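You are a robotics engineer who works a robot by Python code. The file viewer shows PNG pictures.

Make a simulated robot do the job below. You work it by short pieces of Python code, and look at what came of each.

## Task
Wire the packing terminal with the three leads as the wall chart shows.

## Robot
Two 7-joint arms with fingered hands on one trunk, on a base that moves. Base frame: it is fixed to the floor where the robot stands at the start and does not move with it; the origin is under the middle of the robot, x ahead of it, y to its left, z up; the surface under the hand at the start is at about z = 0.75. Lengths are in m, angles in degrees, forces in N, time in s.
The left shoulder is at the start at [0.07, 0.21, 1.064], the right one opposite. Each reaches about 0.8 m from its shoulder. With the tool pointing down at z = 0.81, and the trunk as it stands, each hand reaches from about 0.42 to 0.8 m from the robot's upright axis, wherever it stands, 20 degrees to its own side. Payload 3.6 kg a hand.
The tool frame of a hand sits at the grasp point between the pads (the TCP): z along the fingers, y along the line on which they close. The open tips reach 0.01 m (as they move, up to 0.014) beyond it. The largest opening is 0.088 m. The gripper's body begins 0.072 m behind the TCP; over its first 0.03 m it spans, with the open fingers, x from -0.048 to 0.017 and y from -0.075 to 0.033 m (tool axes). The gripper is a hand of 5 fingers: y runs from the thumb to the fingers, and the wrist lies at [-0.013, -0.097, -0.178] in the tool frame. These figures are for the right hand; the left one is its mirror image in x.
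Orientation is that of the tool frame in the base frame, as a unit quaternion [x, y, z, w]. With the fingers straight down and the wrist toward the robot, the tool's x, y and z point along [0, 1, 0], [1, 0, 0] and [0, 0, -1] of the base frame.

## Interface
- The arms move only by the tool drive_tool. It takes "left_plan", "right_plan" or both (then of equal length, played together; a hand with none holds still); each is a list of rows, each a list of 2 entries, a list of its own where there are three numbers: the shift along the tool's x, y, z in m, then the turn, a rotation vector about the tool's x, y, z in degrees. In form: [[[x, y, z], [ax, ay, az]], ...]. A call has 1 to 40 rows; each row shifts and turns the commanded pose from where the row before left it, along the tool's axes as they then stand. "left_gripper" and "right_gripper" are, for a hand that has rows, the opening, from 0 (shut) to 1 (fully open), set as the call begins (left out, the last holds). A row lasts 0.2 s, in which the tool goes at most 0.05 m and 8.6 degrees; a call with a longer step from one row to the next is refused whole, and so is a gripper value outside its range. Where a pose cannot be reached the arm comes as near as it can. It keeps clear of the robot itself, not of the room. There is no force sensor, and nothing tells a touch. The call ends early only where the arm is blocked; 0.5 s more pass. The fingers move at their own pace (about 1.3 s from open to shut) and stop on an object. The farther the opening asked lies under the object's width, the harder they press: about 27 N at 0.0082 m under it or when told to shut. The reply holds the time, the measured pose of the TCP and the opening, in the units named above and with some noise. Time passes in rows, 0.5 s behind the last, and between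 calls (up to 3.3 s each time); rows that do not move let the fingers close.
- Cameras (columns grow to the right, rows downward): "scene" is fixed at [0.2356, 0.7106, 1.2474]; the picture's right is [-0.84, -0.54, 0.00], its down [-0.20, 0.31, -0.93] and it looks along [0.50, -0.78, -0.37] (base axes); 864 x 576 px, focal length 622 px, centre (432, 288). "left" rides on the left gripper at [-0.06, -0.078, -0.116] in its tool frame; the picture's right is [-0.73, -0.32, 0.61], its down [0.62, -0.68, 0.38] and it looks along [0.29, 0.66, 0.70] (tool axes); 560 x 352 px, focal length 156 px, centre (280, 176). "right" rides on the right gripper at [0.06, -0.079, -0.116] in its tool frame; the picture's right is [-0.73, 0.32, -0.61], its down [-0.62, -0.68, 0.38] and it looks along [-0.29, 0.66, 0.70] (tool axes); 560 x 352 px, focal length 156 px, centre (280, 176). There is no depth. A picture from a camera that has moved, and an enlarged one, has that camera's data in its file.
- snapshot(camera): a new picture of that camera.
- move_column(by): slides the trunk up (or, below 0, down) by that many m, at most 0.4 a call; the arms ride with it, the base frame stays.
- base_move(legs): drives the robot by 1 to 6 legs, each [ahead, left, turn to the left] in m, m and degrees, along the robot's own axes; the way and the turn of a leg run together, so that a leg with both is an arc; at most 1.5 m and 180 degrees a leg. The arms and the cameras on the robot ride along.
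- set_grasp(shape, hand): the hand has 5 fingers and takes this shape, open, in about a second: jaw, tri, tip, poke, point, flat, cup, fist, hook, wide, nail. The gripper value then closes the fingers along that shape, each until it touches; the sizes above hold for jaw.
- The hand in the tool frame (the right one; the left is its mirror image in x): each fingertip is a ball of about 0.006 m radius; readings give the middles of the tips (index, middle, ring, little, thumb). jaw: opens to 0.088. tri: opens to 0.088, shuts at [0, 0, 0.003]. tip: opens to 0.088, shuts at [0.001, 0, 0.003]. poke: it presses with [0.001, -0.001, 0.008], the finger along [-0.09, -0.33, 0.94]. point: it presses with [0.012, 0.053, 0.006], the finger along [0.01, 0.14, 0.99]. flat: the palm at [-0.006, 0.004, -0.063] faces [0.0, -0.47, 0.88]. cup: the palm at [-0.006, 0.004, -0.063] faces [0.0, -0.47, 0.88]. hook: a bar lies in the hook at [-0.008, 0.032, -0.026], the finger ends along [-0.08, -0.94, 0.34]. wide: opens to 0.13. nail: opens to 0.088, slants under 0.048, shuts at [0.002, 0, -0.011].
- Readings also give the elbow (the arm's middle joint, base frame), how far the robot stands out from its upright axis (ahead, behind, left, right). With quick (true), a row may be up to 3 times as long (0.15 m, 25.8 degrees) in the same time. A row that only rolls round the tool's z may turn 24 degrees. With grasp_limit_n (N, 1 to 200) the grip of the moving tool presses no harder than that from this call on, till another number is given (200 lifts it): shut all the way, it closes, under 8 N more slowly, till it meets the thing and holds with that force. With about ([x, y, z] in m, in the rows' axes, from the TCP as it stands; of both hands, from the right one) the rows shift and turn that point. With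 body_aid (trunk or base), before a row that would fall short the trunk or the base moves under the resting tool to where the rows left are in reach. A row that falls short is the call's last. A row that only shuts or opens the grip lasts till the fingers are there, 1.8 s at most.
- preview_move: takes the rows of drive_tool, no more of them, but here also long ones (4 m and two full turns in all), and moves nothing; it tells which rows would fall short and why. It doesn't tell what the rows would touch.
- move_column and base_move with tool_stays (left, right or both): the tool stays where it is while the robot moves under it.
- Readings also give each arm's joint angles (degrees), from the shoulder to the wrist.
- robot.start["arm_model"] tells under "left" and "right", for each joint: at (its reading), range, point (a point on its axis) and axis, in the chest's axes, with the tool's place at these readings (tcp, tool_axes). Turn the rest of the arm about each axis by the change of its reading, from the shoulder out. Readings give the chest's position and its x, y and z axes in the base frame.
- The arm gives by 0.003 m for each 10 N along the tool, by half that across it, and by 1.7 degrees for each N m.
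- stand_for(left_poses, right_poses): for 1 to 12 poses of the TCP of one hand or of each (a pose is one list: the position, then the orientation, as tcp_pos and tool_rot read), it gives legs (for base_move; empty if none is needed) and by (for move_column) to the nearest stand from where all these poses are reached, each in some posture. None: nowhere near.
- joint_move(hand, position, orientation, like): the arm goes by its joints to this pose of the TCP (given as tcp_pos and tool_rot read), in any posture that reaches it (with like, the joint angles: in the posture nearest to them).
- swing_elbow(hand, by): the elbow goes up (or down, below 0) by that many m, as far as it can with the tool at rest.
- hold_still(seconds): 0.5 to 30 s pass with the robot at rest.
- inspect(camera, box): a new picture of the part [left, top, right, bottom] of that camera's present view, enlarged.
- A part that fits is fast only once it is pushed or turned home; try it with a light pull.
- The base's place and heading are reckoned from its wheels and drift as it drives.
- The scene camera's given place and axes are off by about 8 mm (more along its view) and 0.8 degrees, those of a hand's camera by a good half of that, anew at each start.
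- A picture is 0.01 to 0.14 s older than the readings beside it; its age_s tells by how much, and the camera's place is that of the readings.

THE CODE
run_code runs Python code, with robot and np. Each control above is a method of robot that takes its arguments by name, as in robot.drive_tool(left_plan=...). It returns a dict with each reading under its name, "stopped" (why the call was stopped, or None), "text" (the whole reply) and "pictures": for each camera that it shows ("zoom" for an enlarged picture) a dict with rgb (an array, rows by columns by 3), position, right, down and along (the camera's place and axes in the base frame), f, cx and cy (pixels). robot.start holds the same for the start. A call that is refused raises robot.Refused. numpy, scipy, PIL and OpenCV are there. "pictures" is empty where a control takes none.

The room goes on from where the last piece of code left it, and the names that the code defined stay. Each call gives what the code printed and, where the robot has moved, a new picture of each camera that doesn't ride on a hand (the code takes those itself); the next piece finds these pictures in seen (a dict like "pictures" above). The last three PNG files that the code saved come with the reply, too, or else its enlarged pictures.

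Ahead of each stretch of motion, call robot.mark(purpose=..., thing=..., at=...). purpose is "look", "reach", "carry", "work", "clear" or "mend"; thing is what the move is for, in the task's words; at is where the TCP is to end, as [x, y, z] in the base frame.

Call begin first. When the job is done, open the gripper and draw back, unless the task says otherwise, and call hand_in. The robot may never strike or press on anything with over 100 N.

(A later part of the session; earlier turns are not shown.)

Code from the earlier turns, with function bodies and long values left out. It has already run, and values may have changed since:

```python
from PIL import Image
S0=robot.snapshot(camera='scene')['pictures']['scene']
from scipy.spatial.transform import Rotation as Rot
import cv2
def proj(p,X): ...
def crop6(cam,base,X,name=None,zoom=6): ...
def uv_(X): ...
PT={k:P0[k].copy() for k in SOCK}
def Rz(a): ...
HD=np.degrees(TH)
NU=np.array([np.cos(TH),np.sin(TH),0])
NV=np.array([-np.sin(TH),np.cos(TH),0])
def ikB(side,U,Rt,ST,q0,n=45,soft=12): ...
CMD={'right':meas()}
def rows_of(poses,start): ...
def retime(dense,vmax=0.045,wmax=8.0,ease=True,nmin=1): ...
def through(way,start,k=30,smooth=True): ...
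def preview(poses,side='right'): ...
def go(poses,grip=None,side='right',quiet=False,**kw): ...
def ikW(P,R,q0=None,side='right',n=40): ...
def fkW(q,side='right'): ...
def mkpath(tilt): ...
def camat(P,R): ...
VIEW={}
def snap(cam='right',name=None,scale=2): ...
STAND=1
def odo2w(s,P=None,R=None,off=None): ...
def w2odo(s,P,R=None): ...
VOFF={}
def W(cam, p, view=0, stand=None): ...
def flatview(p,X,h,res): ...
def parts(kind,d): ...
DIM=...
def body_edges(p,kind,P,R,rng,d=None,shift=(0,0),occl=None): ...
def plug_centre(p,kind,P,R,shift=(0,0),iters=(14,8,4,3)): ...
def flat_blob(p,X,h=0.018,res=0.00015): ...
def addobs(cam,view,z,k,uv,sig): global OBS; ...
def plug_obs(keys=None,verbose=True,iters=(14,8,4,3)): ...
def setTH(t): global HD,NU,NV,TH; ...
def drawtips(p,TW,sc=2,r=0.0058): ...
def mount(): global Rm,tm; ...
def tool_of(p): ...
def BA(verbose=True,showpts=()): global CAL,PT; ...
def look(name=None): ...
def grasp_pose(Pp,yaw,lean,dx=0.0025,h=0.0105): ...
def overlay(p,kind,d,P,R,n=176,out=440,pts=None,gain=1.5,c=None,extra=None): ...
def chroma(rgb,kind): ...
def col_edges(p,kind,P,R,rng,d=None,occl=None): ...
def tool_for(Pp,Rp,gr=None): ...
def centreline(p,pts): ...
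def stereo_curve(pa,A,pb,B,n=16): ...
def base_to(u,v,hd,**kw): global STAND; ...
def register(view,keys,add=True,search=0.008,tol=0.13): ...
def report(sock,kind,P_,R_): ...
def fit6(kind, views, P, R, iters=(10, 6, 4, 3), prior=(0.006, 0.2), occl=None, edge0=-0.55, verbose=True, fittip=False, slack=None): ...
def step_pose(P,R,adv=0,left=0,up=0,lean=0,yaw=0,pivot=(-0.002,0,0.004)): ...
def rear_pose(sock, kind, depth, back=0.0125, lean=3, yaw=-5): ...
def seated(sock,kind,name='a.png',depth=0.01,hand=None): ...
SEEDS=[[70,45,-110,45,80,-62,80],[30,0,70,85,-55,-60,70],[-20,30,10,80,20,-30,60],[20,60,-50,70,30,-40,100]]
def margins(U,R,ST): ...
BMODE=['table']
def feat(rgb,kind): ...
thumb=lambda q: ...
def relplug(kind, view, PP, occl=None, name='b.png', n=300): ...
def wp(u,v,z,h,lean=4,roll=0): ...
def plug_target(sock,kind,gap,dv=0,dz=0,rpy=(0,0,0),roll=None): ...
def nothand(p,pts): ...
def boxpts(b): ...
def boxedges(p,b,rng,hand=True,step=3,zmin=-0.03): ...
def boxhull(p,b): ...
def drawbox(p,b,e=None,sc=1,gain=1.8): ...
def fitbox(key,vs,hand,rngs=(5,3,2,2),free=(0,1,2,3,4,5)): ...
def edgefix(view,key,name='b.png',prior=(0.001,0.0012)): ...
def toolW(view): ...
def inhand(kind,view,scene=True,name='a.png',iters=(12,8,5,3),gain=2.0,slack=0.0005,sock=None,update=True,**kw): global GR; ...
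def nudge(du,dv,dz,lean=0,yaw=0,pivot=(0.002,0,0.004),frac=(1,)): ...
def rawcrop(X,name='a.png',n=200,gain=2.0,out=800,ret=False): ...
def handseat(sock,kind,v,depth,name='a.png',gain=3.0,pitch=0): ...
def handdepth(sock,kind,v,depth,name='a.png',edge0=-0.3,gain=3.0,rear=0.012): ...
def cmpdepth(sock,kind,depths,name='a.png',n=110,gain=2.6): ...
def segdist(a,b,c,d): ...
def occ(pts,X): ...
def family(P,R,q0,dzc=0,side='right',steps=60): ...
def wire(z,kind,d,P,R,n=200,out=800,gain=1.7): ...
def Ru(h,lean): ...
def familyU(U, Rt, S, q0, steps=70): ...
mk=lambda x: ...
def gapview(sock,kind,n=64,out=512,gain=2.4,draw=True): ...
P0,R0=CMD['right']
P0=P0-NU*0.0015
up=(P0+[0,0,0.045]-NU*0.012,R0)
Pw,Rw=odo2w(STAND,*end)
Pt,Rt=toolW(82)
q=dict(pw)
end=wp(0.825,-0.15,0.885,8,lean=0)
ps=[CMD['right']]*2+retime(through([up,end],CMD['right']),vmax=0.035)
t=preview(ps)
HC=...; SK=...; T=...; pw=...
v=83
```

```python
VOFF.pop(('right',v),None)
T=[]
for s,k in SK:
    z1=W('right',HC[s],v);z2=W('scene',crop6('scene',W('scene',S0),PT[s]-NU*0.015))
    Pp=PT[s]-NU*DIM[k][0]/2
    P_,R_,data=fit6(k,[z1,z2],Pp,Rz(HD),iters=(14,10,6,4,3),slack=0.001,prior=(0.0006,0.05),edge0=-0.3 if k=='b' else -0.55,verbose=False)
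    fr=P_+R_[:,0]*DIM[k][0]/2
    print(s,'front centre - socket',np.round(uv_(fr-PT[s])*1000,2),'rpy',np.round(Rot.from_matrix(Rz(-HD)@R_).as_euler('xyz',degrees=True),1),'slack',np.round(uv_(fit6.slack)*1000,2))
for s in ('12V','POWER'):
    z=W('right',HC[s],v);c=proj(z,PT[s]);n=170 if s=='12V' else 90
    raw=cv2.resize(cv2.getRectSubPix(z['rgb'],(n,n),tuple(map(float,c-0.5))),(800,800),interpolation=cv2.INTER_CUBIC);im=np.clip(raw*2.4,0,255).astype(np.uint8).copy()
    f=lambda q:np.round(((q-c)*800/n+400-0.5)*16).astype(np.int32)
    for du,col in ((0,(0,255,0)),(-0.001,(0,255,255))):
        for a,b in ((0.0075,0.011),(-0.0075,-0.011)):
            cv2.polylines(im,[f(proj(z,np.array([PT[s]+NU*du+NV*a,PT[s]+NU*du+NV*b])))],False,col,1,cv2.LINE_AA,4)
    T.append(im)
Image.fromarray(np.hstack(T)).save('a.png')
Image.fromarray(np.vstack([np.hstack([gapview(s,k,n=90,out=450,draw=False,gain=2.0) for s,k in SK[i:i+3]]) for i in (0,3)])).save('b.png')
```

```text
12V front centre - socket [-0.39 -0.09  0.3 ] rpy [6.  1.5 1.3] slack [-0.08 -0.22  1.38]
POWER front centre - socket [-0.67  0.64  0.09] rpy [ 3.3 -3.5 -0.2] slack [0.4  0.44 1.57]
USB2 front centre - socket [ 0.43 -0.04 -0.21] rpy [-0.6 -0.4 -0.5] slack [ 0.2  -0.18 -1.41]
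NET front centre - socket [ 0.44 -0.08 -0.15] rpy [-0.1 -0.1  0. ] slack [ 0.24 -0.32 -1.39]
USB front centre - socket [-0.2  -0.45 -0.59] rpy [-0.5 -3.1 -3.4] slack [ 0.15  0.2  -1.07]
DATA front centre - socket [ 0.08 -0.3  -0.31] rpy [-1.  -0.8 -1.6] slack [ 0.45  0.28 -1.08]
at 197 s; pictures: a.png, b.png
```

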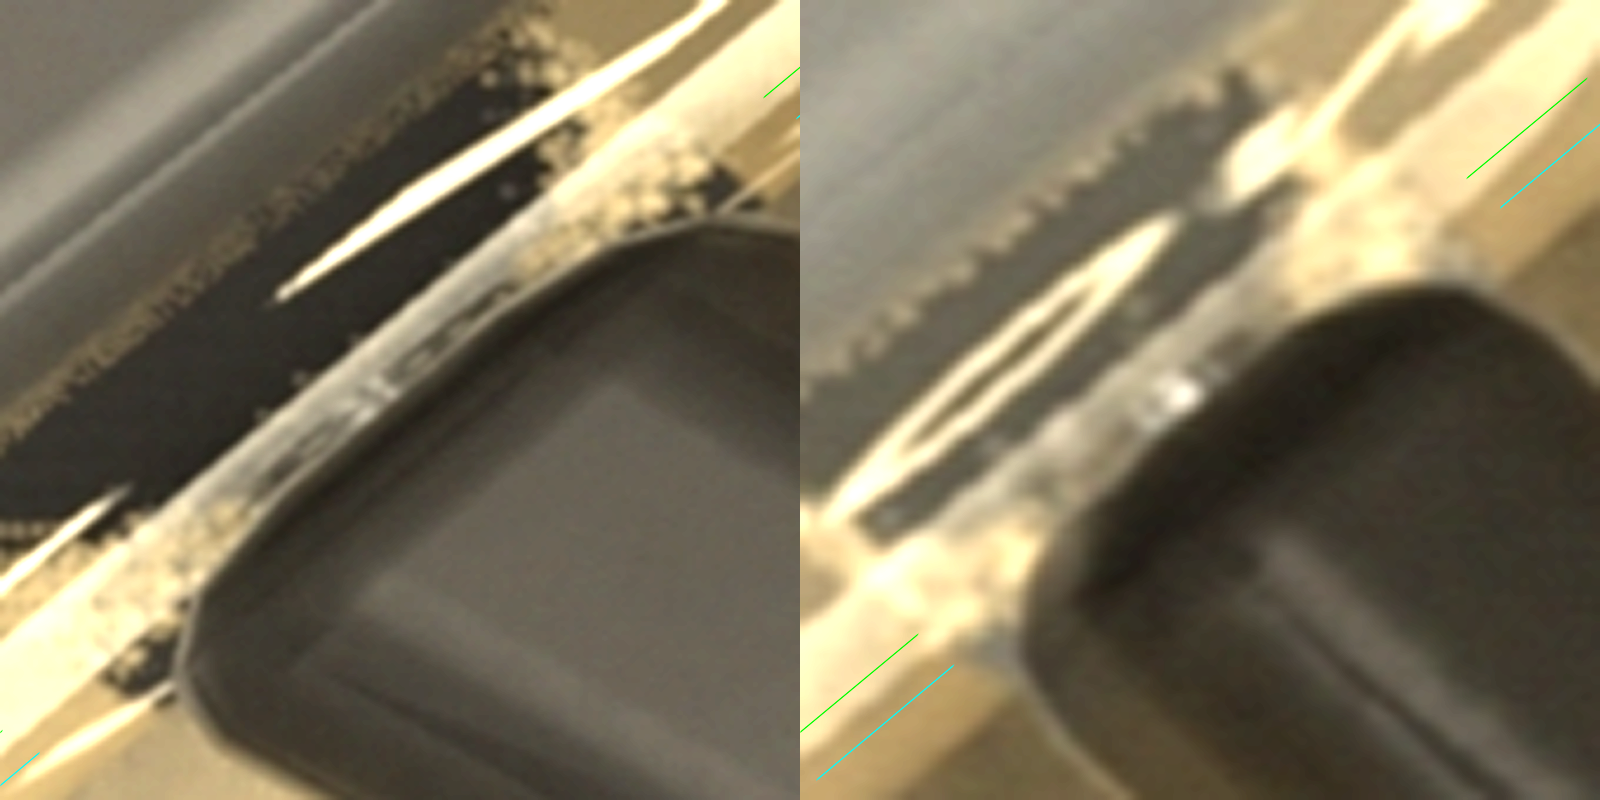

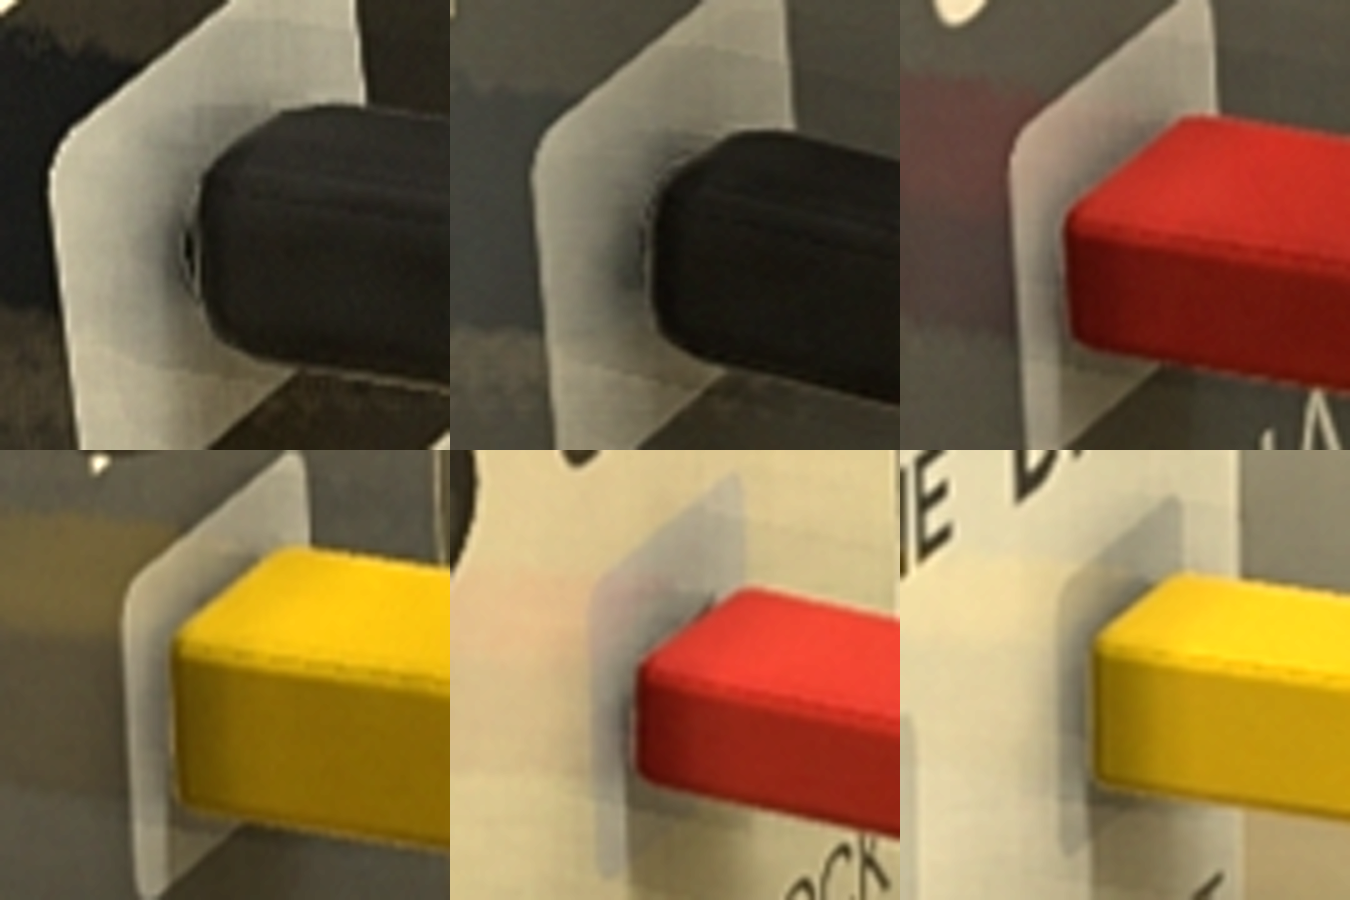

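```python
def rp(sock,yaw=-4,lean=2,dz=0): 
    P,R=rear_pose(sock,'b',0.0091,back=0.0125,lean=lean,yaw=yaw);return P+[0,0,dz],R
for s in ('POWER','12V'):
    for yaw in (-4,5,12):
        g=rp(s,yaw);a=(g[0]+[0,0,0.035],g[1]);e=(g[0]+NU*0.01,g[1])
        print(s,yaw,end=' ');t=preview(retime(through([a,g,e],CMD['right']),vmax=0.03))
S=(0.2484,0.0573,34.65,1.272)
ST=np.array([S,(0.25,0.12,35,1.272),(0.25,0.2,35,1.272),(0.25,0.25,30,1.272),(0.2,0.0573,35,1.272),(0.2484,0.0573,45,1.272)])
for s in ('POWER','12V'):
    for yaw in (-4,8):
        U=uv_(odo2w(STAND,rp(s,yaw)[0])[0]);out=[ikB('right',U,Ru(yaw,2),ST,q0,n=40)[0] for q0 in SEEDS[:2]];print(s,yaw,np.round(out))
```

```text
POWER -4 5 rows: every row is in reach
right fingertips at the last pose, as now bent (base frame): [[0.866, 0.035, 0.791], [0.852, 0.033, 0.791], [0.838, 0.03, 0.793], [0.825, 0.028, 0.803], [0.854, 0.08, 0.791]]
POWER 5 5 rows: every row is in reach
right fingertips at the last pose, as now bent (base frame): [[0.869, 0.036, 0.791], [0.856, 0.032, 0.791], [0.842, 0.028, 0.793], [0.83, 0.023, 0.803], [0.85, 0.08, 0.791]]
POWER 12 5 rows: every row is in reach
right fingertips at the last pose, as now bent (base frame): [[0.872, 0.038, 0.791], [0.859, 0.032, 0.791], [0.846, 0.026, 0.793], [0.835, 0.02, 0.803], [0.848, 0.078, 0.791]]
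12V -4 8 rows: every row is in reach
right fingertips at the last pose, as now bent (base frame): [[0.843, 0.136, 0.792], [0.83, 0.134, 0.791], [0.816, 0.132, 0.794], [0.803, 0.129, 0.803], [0.832, 0.182, 0.791]]
12V 5 8 rows: every row is in reach
right fingertips at the last pose, as now bent (base frame): [[0.847, 0.138, 0.791], [0.834, 0.133, 0.791], [0.82, 0.129, 0.793], [0.808, 0.124, 0.803], [0.828, 0.181, 0.791]]
12V 12 8 rows: every row is in reach
right fingertips at the last pose, as now bent (base frame): [[0.849, 0.139, 0.791], [0.837, 0.133, 0.791], [0.824, 0.128, 0.793], [0.812, 0.121, 0.803], [0.826, 0.18, 0.791]]
POWER -4 [[ 8. 10. 16. 18. 10.  7.]
 [ 9. 16. 26. 29. 19. 18.]]
POWER 8 [[ 8. 11. 19. 22. 12. 10.]
 [ 8. 13. 23. 26. 15. 14.]]
12V -4 [[ 5.  6.  9. 11.  7.  1.]
 [ 2.  6. 13. 15. 13. 10.]]
12V 8 [[ 6.  7. 10. 12.  9.  5.]
 [ 2.  5. 11. 13.  9.  5.]]
at 197 s; pictures: scene
```

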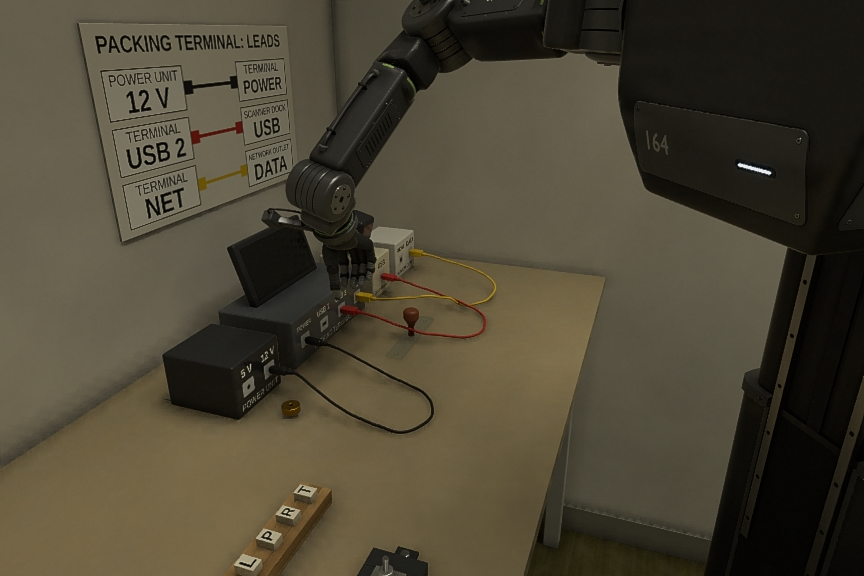

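```python
T=[]
for s,k in SK[:4]:
    pw=W('right',VIEW[83]['base'],83)
    z1=W('right',HC[s],83);z2=W('scene',crop6('scene',W('scene',S0),PT[s]-NU*0.02))
    P_,R_,data=fit6(k,[z1,z2],PT[s]-NU*DIM[k][0]/2,Rz(HD),iters=(14,10,6,4,3),slack=0.001,prior=(0.0006,0.05),edge0=-0.3 if k=='b' else -0.55,verbose=False)
    sl=fit6.slack.copy();row=[]
    zh=W('right',crop6('right',pw,PT[s]-NU*0.036),83)
    for z,off in ((zh,sl),(z2,0)):
        X=P_+off-R_[:,0]*0.021;c=proj(z,X);n=int(np.linalg.norm(proj(z,X+NU*0.012)-c)*2.2)
        raw=cv2.resize(cv2.getRectSubPix(z['rgb'],(n,n),tuple(map(float,c-0.5))),(440,440),interpolation=cv2.INTER_CUBIC);im=np.clip(raw*(2.6 if k=='b' else 1.7),0,255).astype(np.uint8).copy()
        f=lambda q:np.round(((q-c)*440/n+220-0.5)*16).astype(np.int32);a=np.linspace(0,2*np.pi,40)
        for x,rr in ((-0.015,0.0041),(-0.027,0.0028)):
            C=P_+off+R_[:,0]*x+rr*(np.cos(a)[:,None]*R_[:,1]+np.sin(a)[:,None]*R_[:,2])
            for q in f(proj(z,C))[::2]: cv2.circle(im,tuple(map(int,q)),16,(0,255,255),-1,cv2.LINE_AA,4)
        row.append(im)
    T.append(np.vstack(row));print(s,'centre from plane',round(uv_(P_-PT[s])[0]*1000,2))
Image.fromarray(np.hstack(T)).save('a.png')
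```

```text
12V centre from plane -14.88
POWER centre from plane -15.15
USB2 centre from plane -14.56
NET centre from plane -14.56
at 197 s; pictures: a.png
```

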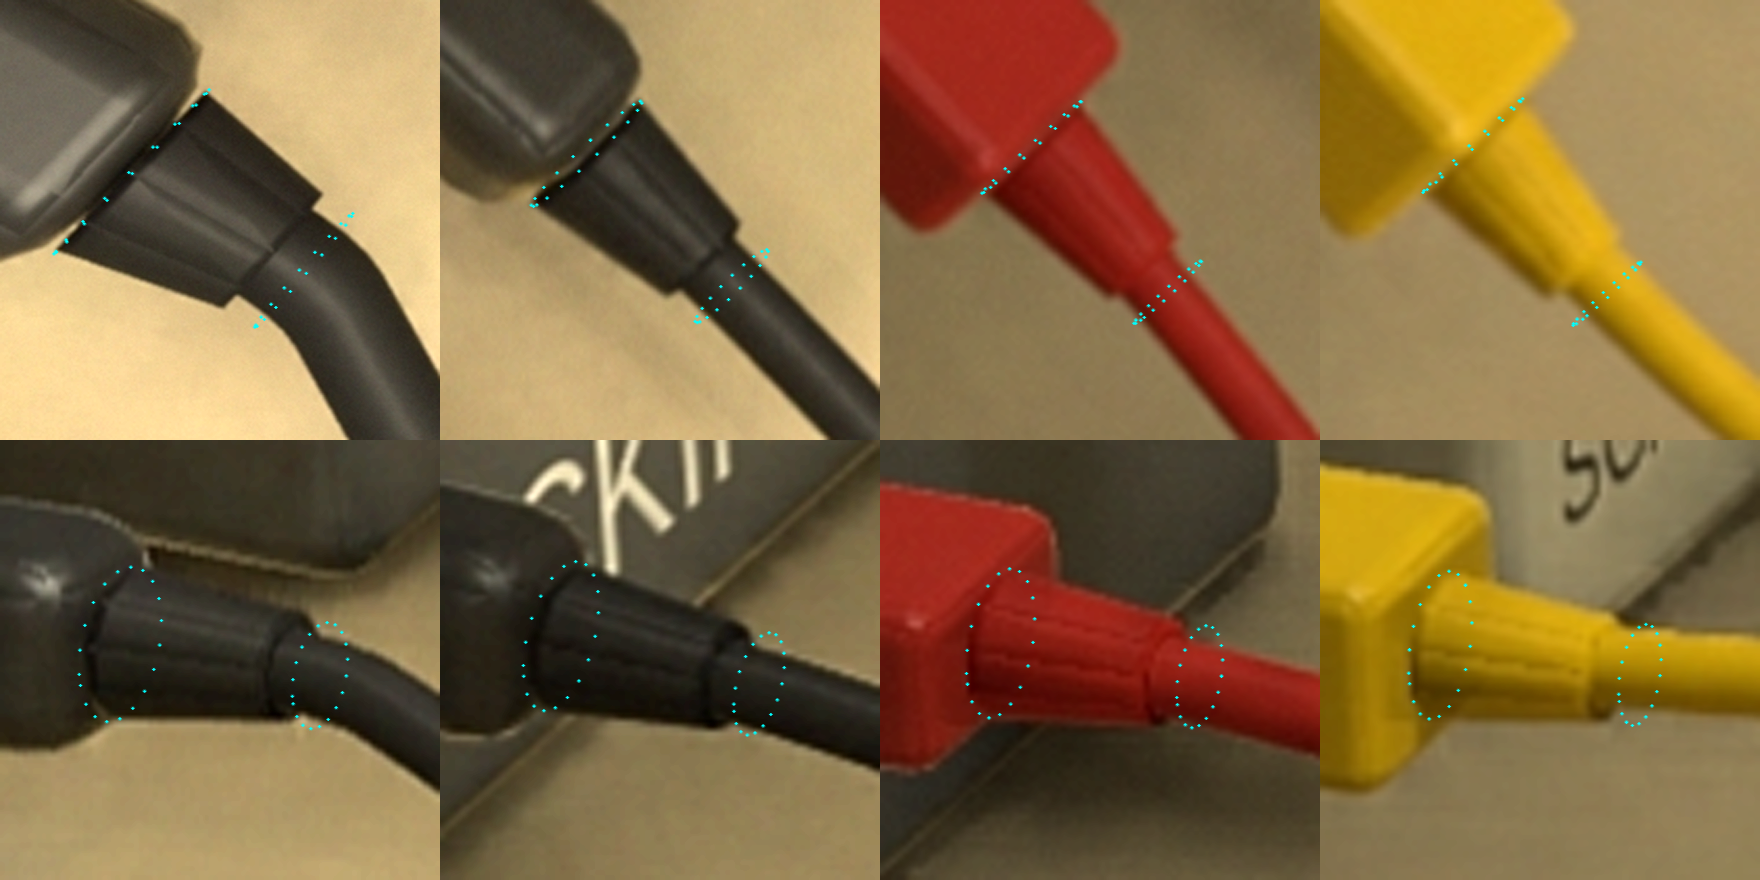

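```python
end=wp(0.66,-0.16,0.96,50,lean=0)
ps=retime(through([end],CMD['right']),vmax=0.035)
t=preview(ps)
if 'every row' in t:
    robot.mark(purpose='clear',thing='the wired packing terminal',at=[float(x) for x in end[0]])
    r=go(ps,grip=1.0)
    for s,k in SK: seated(s,k,depth=DIM[k][4],name='c.png')
    z=robot.inspect(camera='scene',box=[215,215,515,415])['pictures']['zoom']
    Image.fromarray(np.clip(z['rgb']*1.7,0,255).astype(np.uint8)).resize((1500,1000),Image.BICUBIC).save('a.png')
    now=robot.snapshot(camera='scene')['pictures']['scene']['rgb'];old=robot.start['pictures']['scene']['rgb']
    Image.fromarray(np.hstack([np.clip(old*1.5,0,255),np.clip(now*1.5,0,255)]).astype(np.uint8)).save('b.png')
```

```text
7 rows: right hand would fall short: row 2, 3, 4, 5, 6, 7 (row 2: joint 3, 6 at its end (1 is at the shoulder); short by 0.027 m and 6.0 degrees; the last pose is in reach with the trunk moved by 0.1 m; with body_aid the robot looks for a place from which the rows are in reach)
right fingertips at the last pose, as now bent (base frame): [[0.693, -0.02, 0.957], [0.687, -0.032, 0.957], [0.68, -0.045, 0.96], [0.675, -0.057, 0.97], [0.649, -0.002, 0.957]]
at 197 s; pictures: scene
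```

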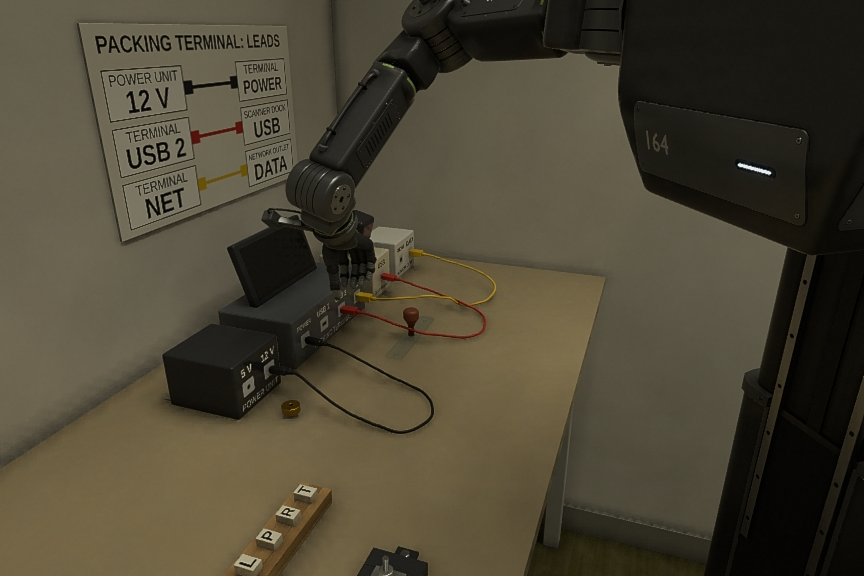

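```python
C={}
for name,e in {'a':wp(0.72,-0.20,0.93,60,lean=10),'b':wp(0.72,-0.2,0.92,55,lean=20),'c':wp(0.70,-0.2,0.93,70,lean=15,roll=10),'d':wp(0.70,-0.2,0.93,70,lean=15,roll=-15),'e':wp(0.72,-0.22,0.93,45,lean=15,roll=-15),'f':wp(0.72,-0.22,0.93,45,lean=15,roll=15)}.items():
    ps=retime(through([e],CMD['right']),vmax=0.035);print(name,end=' ');t=robot.preview_move(right_plan=rows_of(ps,CMD['right']))['text'];print(len(ps),t.split('\n')[0][:150]);C[name]=(e,ps,'every row' in t)
```

```text
a 9 right hand would fall short: row 4 (row 4: joint 3, 6 at its end (1 is at the shoulder); short by 0.019 m and 7.0 degrees; another posture of the arm 
b 8 every row is in reach
c 10 every row is in reach
d 10 right hand would fall short: row 3, 4, 5, 6, 7, 8, 9, 10 (row 3: joint 3, 6 at its end (1 is at the shoulder); short by 0.018 m and 8.0 degrees; anoth
e 7 right hand would fall short: row 2, 3, 4, 5, 6, 7 (row 2: joint 3, 6 at its end (1 is at the shoulder); short by 0.017 m and 5.0 degrees; another post
f 7 every row is in reach
at 197 s; pictures: scene
```

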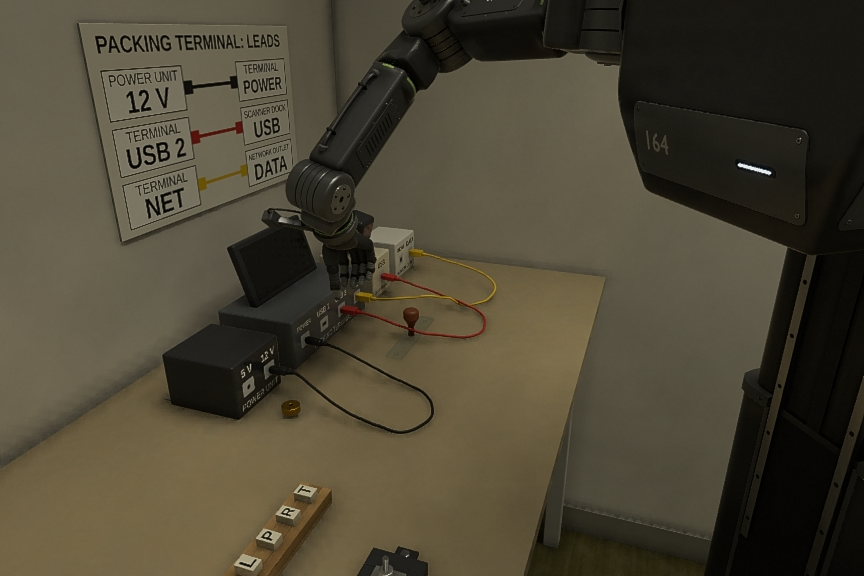

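```python
end,ps,ok=C['f']
robot.mark(purpose='clear',thing='the wired packing terminal',at=[float(x) for x in end[0]])
r=go(ps,grip=1.0)
for s,k in SK: seated(s,k,depth=DIM[k][4],name='a.png')
z=robot.inspect(camera='scene',box=[215,215,515,415])['pictures']['zoom']
Image.fromarray(np.clip(z['rgb']*1.7,0,255).astype(np.uint8)).resize((1500,1000),Image.BICUBIC).save('a.png')
now=robot.snapshot(camera='scene')['pictures']['scene']['rgb'];old=robot.start['pictures']['scene']['rgb']
Image.fromarray(np.hstack([np.clip(old*1.5,0,255),np.clip(now*1.5,0,255)]).astype(np.uint8)).save('b.png')
z=robot.inspect(camera='scene',box=[60,10,330,250])['pictures']['zoom']
Image.fromarray(np.clip(z['rgb']*1.6,0,255).astype(np.uint8)).save('c.png')
```

```text
t 199.1; stopped None; right_width 0.0873; right_joint angles [79.8, 124.1, -120.0, 131.5, 36.3, -50.4, 117.8]; right_elbow [0.5265, -0.2752, 1.2837]; 
  tcp [ 0.742  -0.0583  0.9317] uvz [ 0.71   -0.2234  0.9317] err mm (uvz) [-1.   0.2  1.7] deg [ 0.12  0.11 -0.09]
12V depth mm 9.29 gap 0.21 pitch,yaw [0.3 3.3] dz 0.3 med 0.27 99
POWER depth mm 9.41 gap 0.09 pitch,yaw [-4.6  2. ] dz -0.32 med 0.56 108
USB2 depth mm 9.41 gap -0.41 pitch,yaw [-0.4 -0.4] dz -0.19 med 0.18 127
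NET depth mm 13.37 gap -0.37 pitch,yaw [-0.1 -0.2] dz -0.06 med 0.08 129
USB depth mm 8.54 gap 0.46 pitch,yaw [-3.1 -3.4] dz -0.34 med 0.16 110
DATA depth mm 9.35 gap 3.65 pitch,yaw [-1.5  0. ] dz -0.21 med 0.47 38
at 199 s; pictures: scene, a.png, b.png, c.png
```

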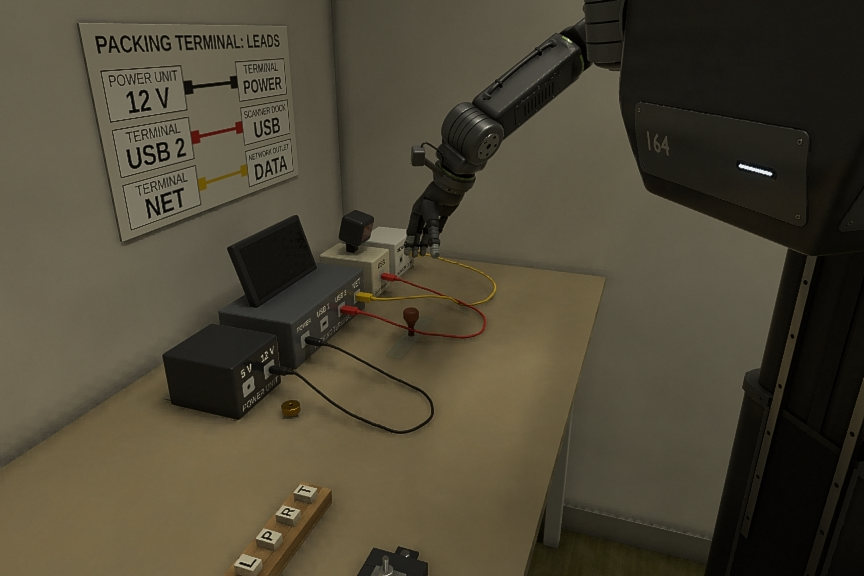

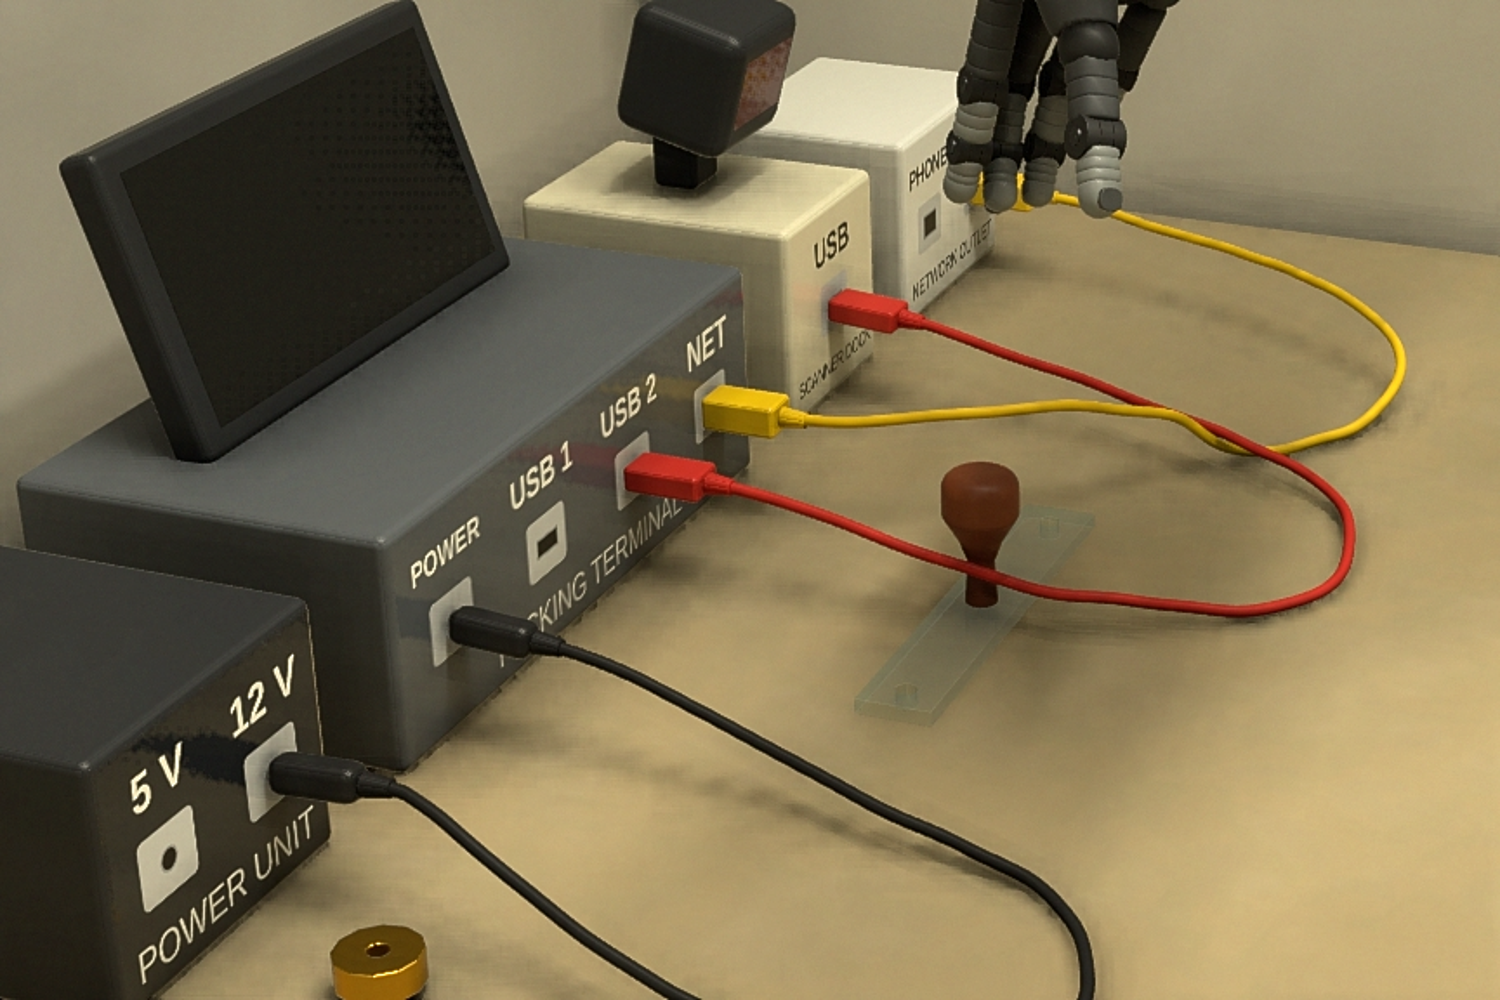

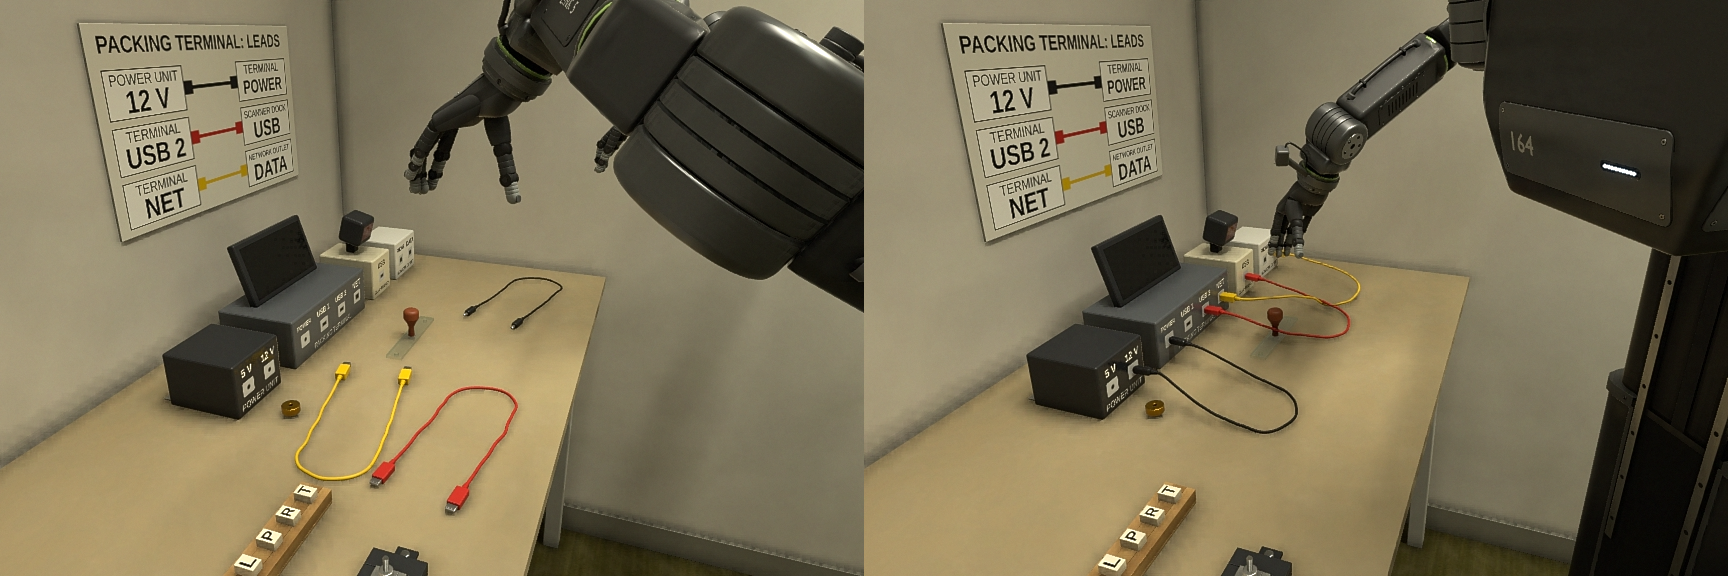

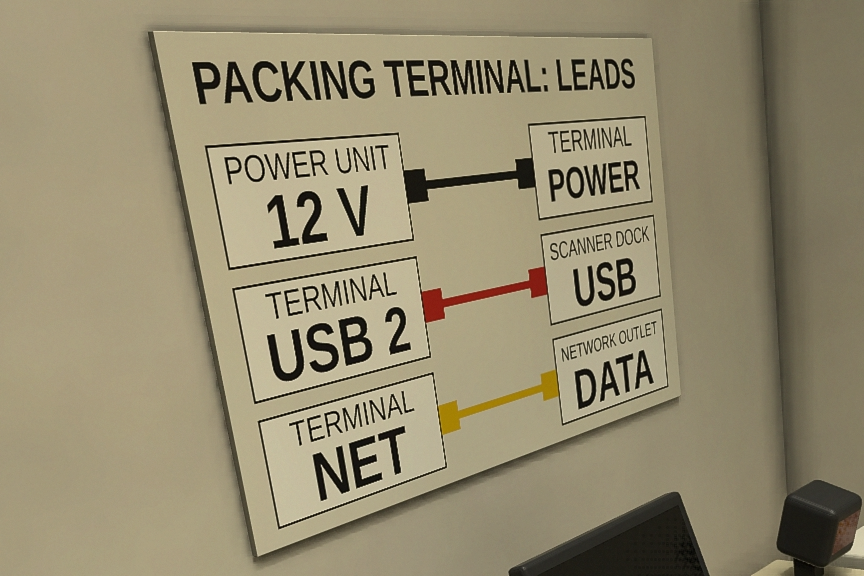

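```python
v,p=look()
pw=W('right',p,v);print(proj(pw,PT['DATA']))
register(v,['USB1','PHONE']);BA(verbose=False)
pw=W('right',p,v);z=W('right',crop6('right',pw,PT['DATA']-NU*0.01),v)
o=overlay(z,'y',DIM['y'],PT['DATA']-NU*0.0146,Rz(HD),n=150,out=600,gain=1.6)
now=robot.snapshot(camera='scene')['pictures']['scene']['rgb']
cr=lambda im:cv2.resize(np.clip(im[300:365,378:443]*1.7,0,255).astype(np.uint8),(600,600),interpolation=cv2.INTER_CUBIC)
Image.fromarray(np.hstack([o,cr(old),cr(now)])).save('a.png')
for nm,(l,t,r_,b) in {'knob':(400,304,423,322),'nut':(277,396,304,421),'rack':(240,480,335,570),'holder':(355,543,432,572)}.items():
    tpl=old[t:b,l:r_];m=cv2.matchTemplate(now[t-4:b+4,l-4:r_+4],tpl,cv2.TM_CCOEFF_NORMED);i=np.unravel_index(m.argmax(),m.shape);print(nm,'shift px',i[1]-4,i[0]-4,round(float(m.max()),3))
```

```text
view 84 tool(room) uvz [ 0.7184 -0.2209  0.9316] vs aim mm [-1.7 -0.8  1.6] deg [ 0.12  0.04 -0.18]
[361.7123 120.8257]
USB1 [-1.6 -1.7] 0.97 | PHONE [-3.  -1.6] 0.94 | 
knob shift px 0 0 0.962
nut shift px 0 0 0.979
rack shift px 0 0 0.984
holder shift px 0 0 0.992
at 199 s; pictures: a.png
```

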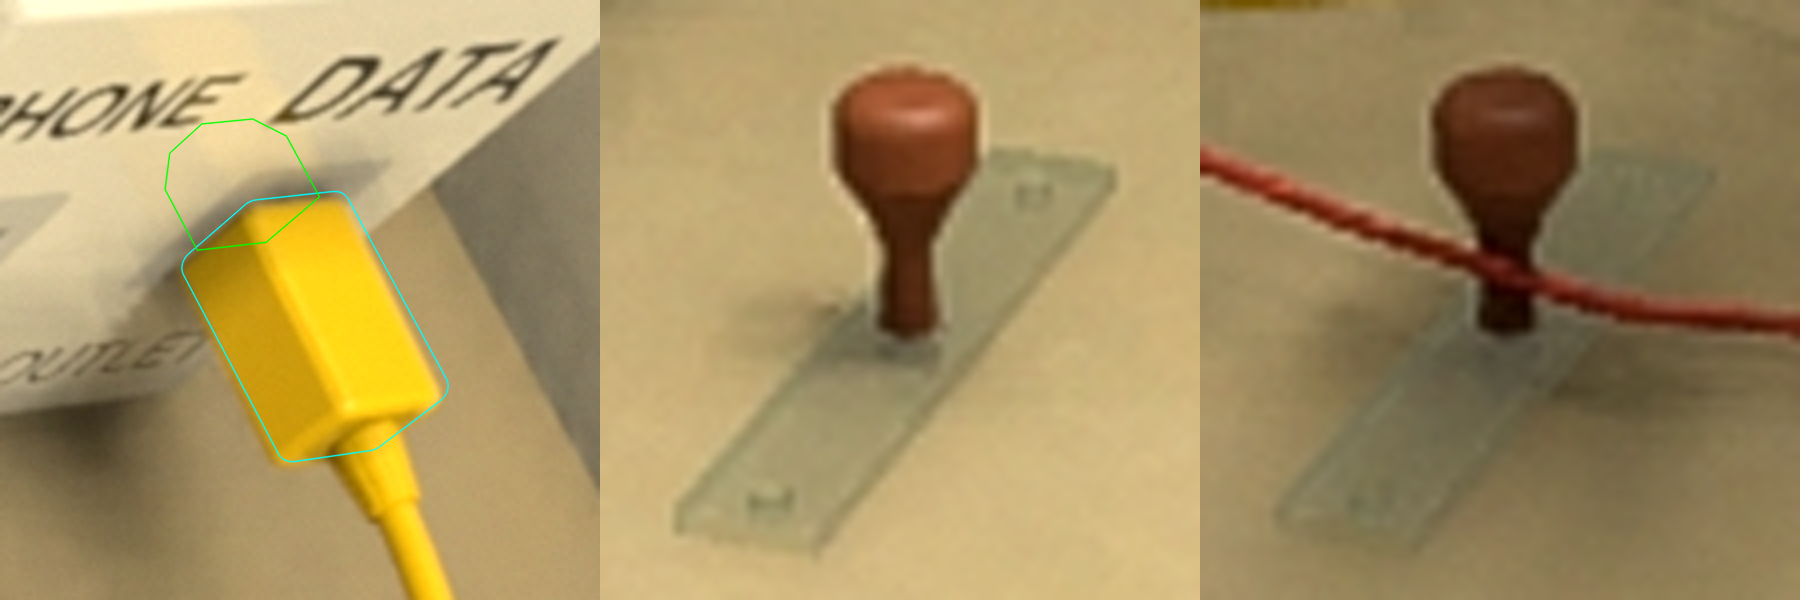

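Request:
hand_in()

```text
Handed in.
```

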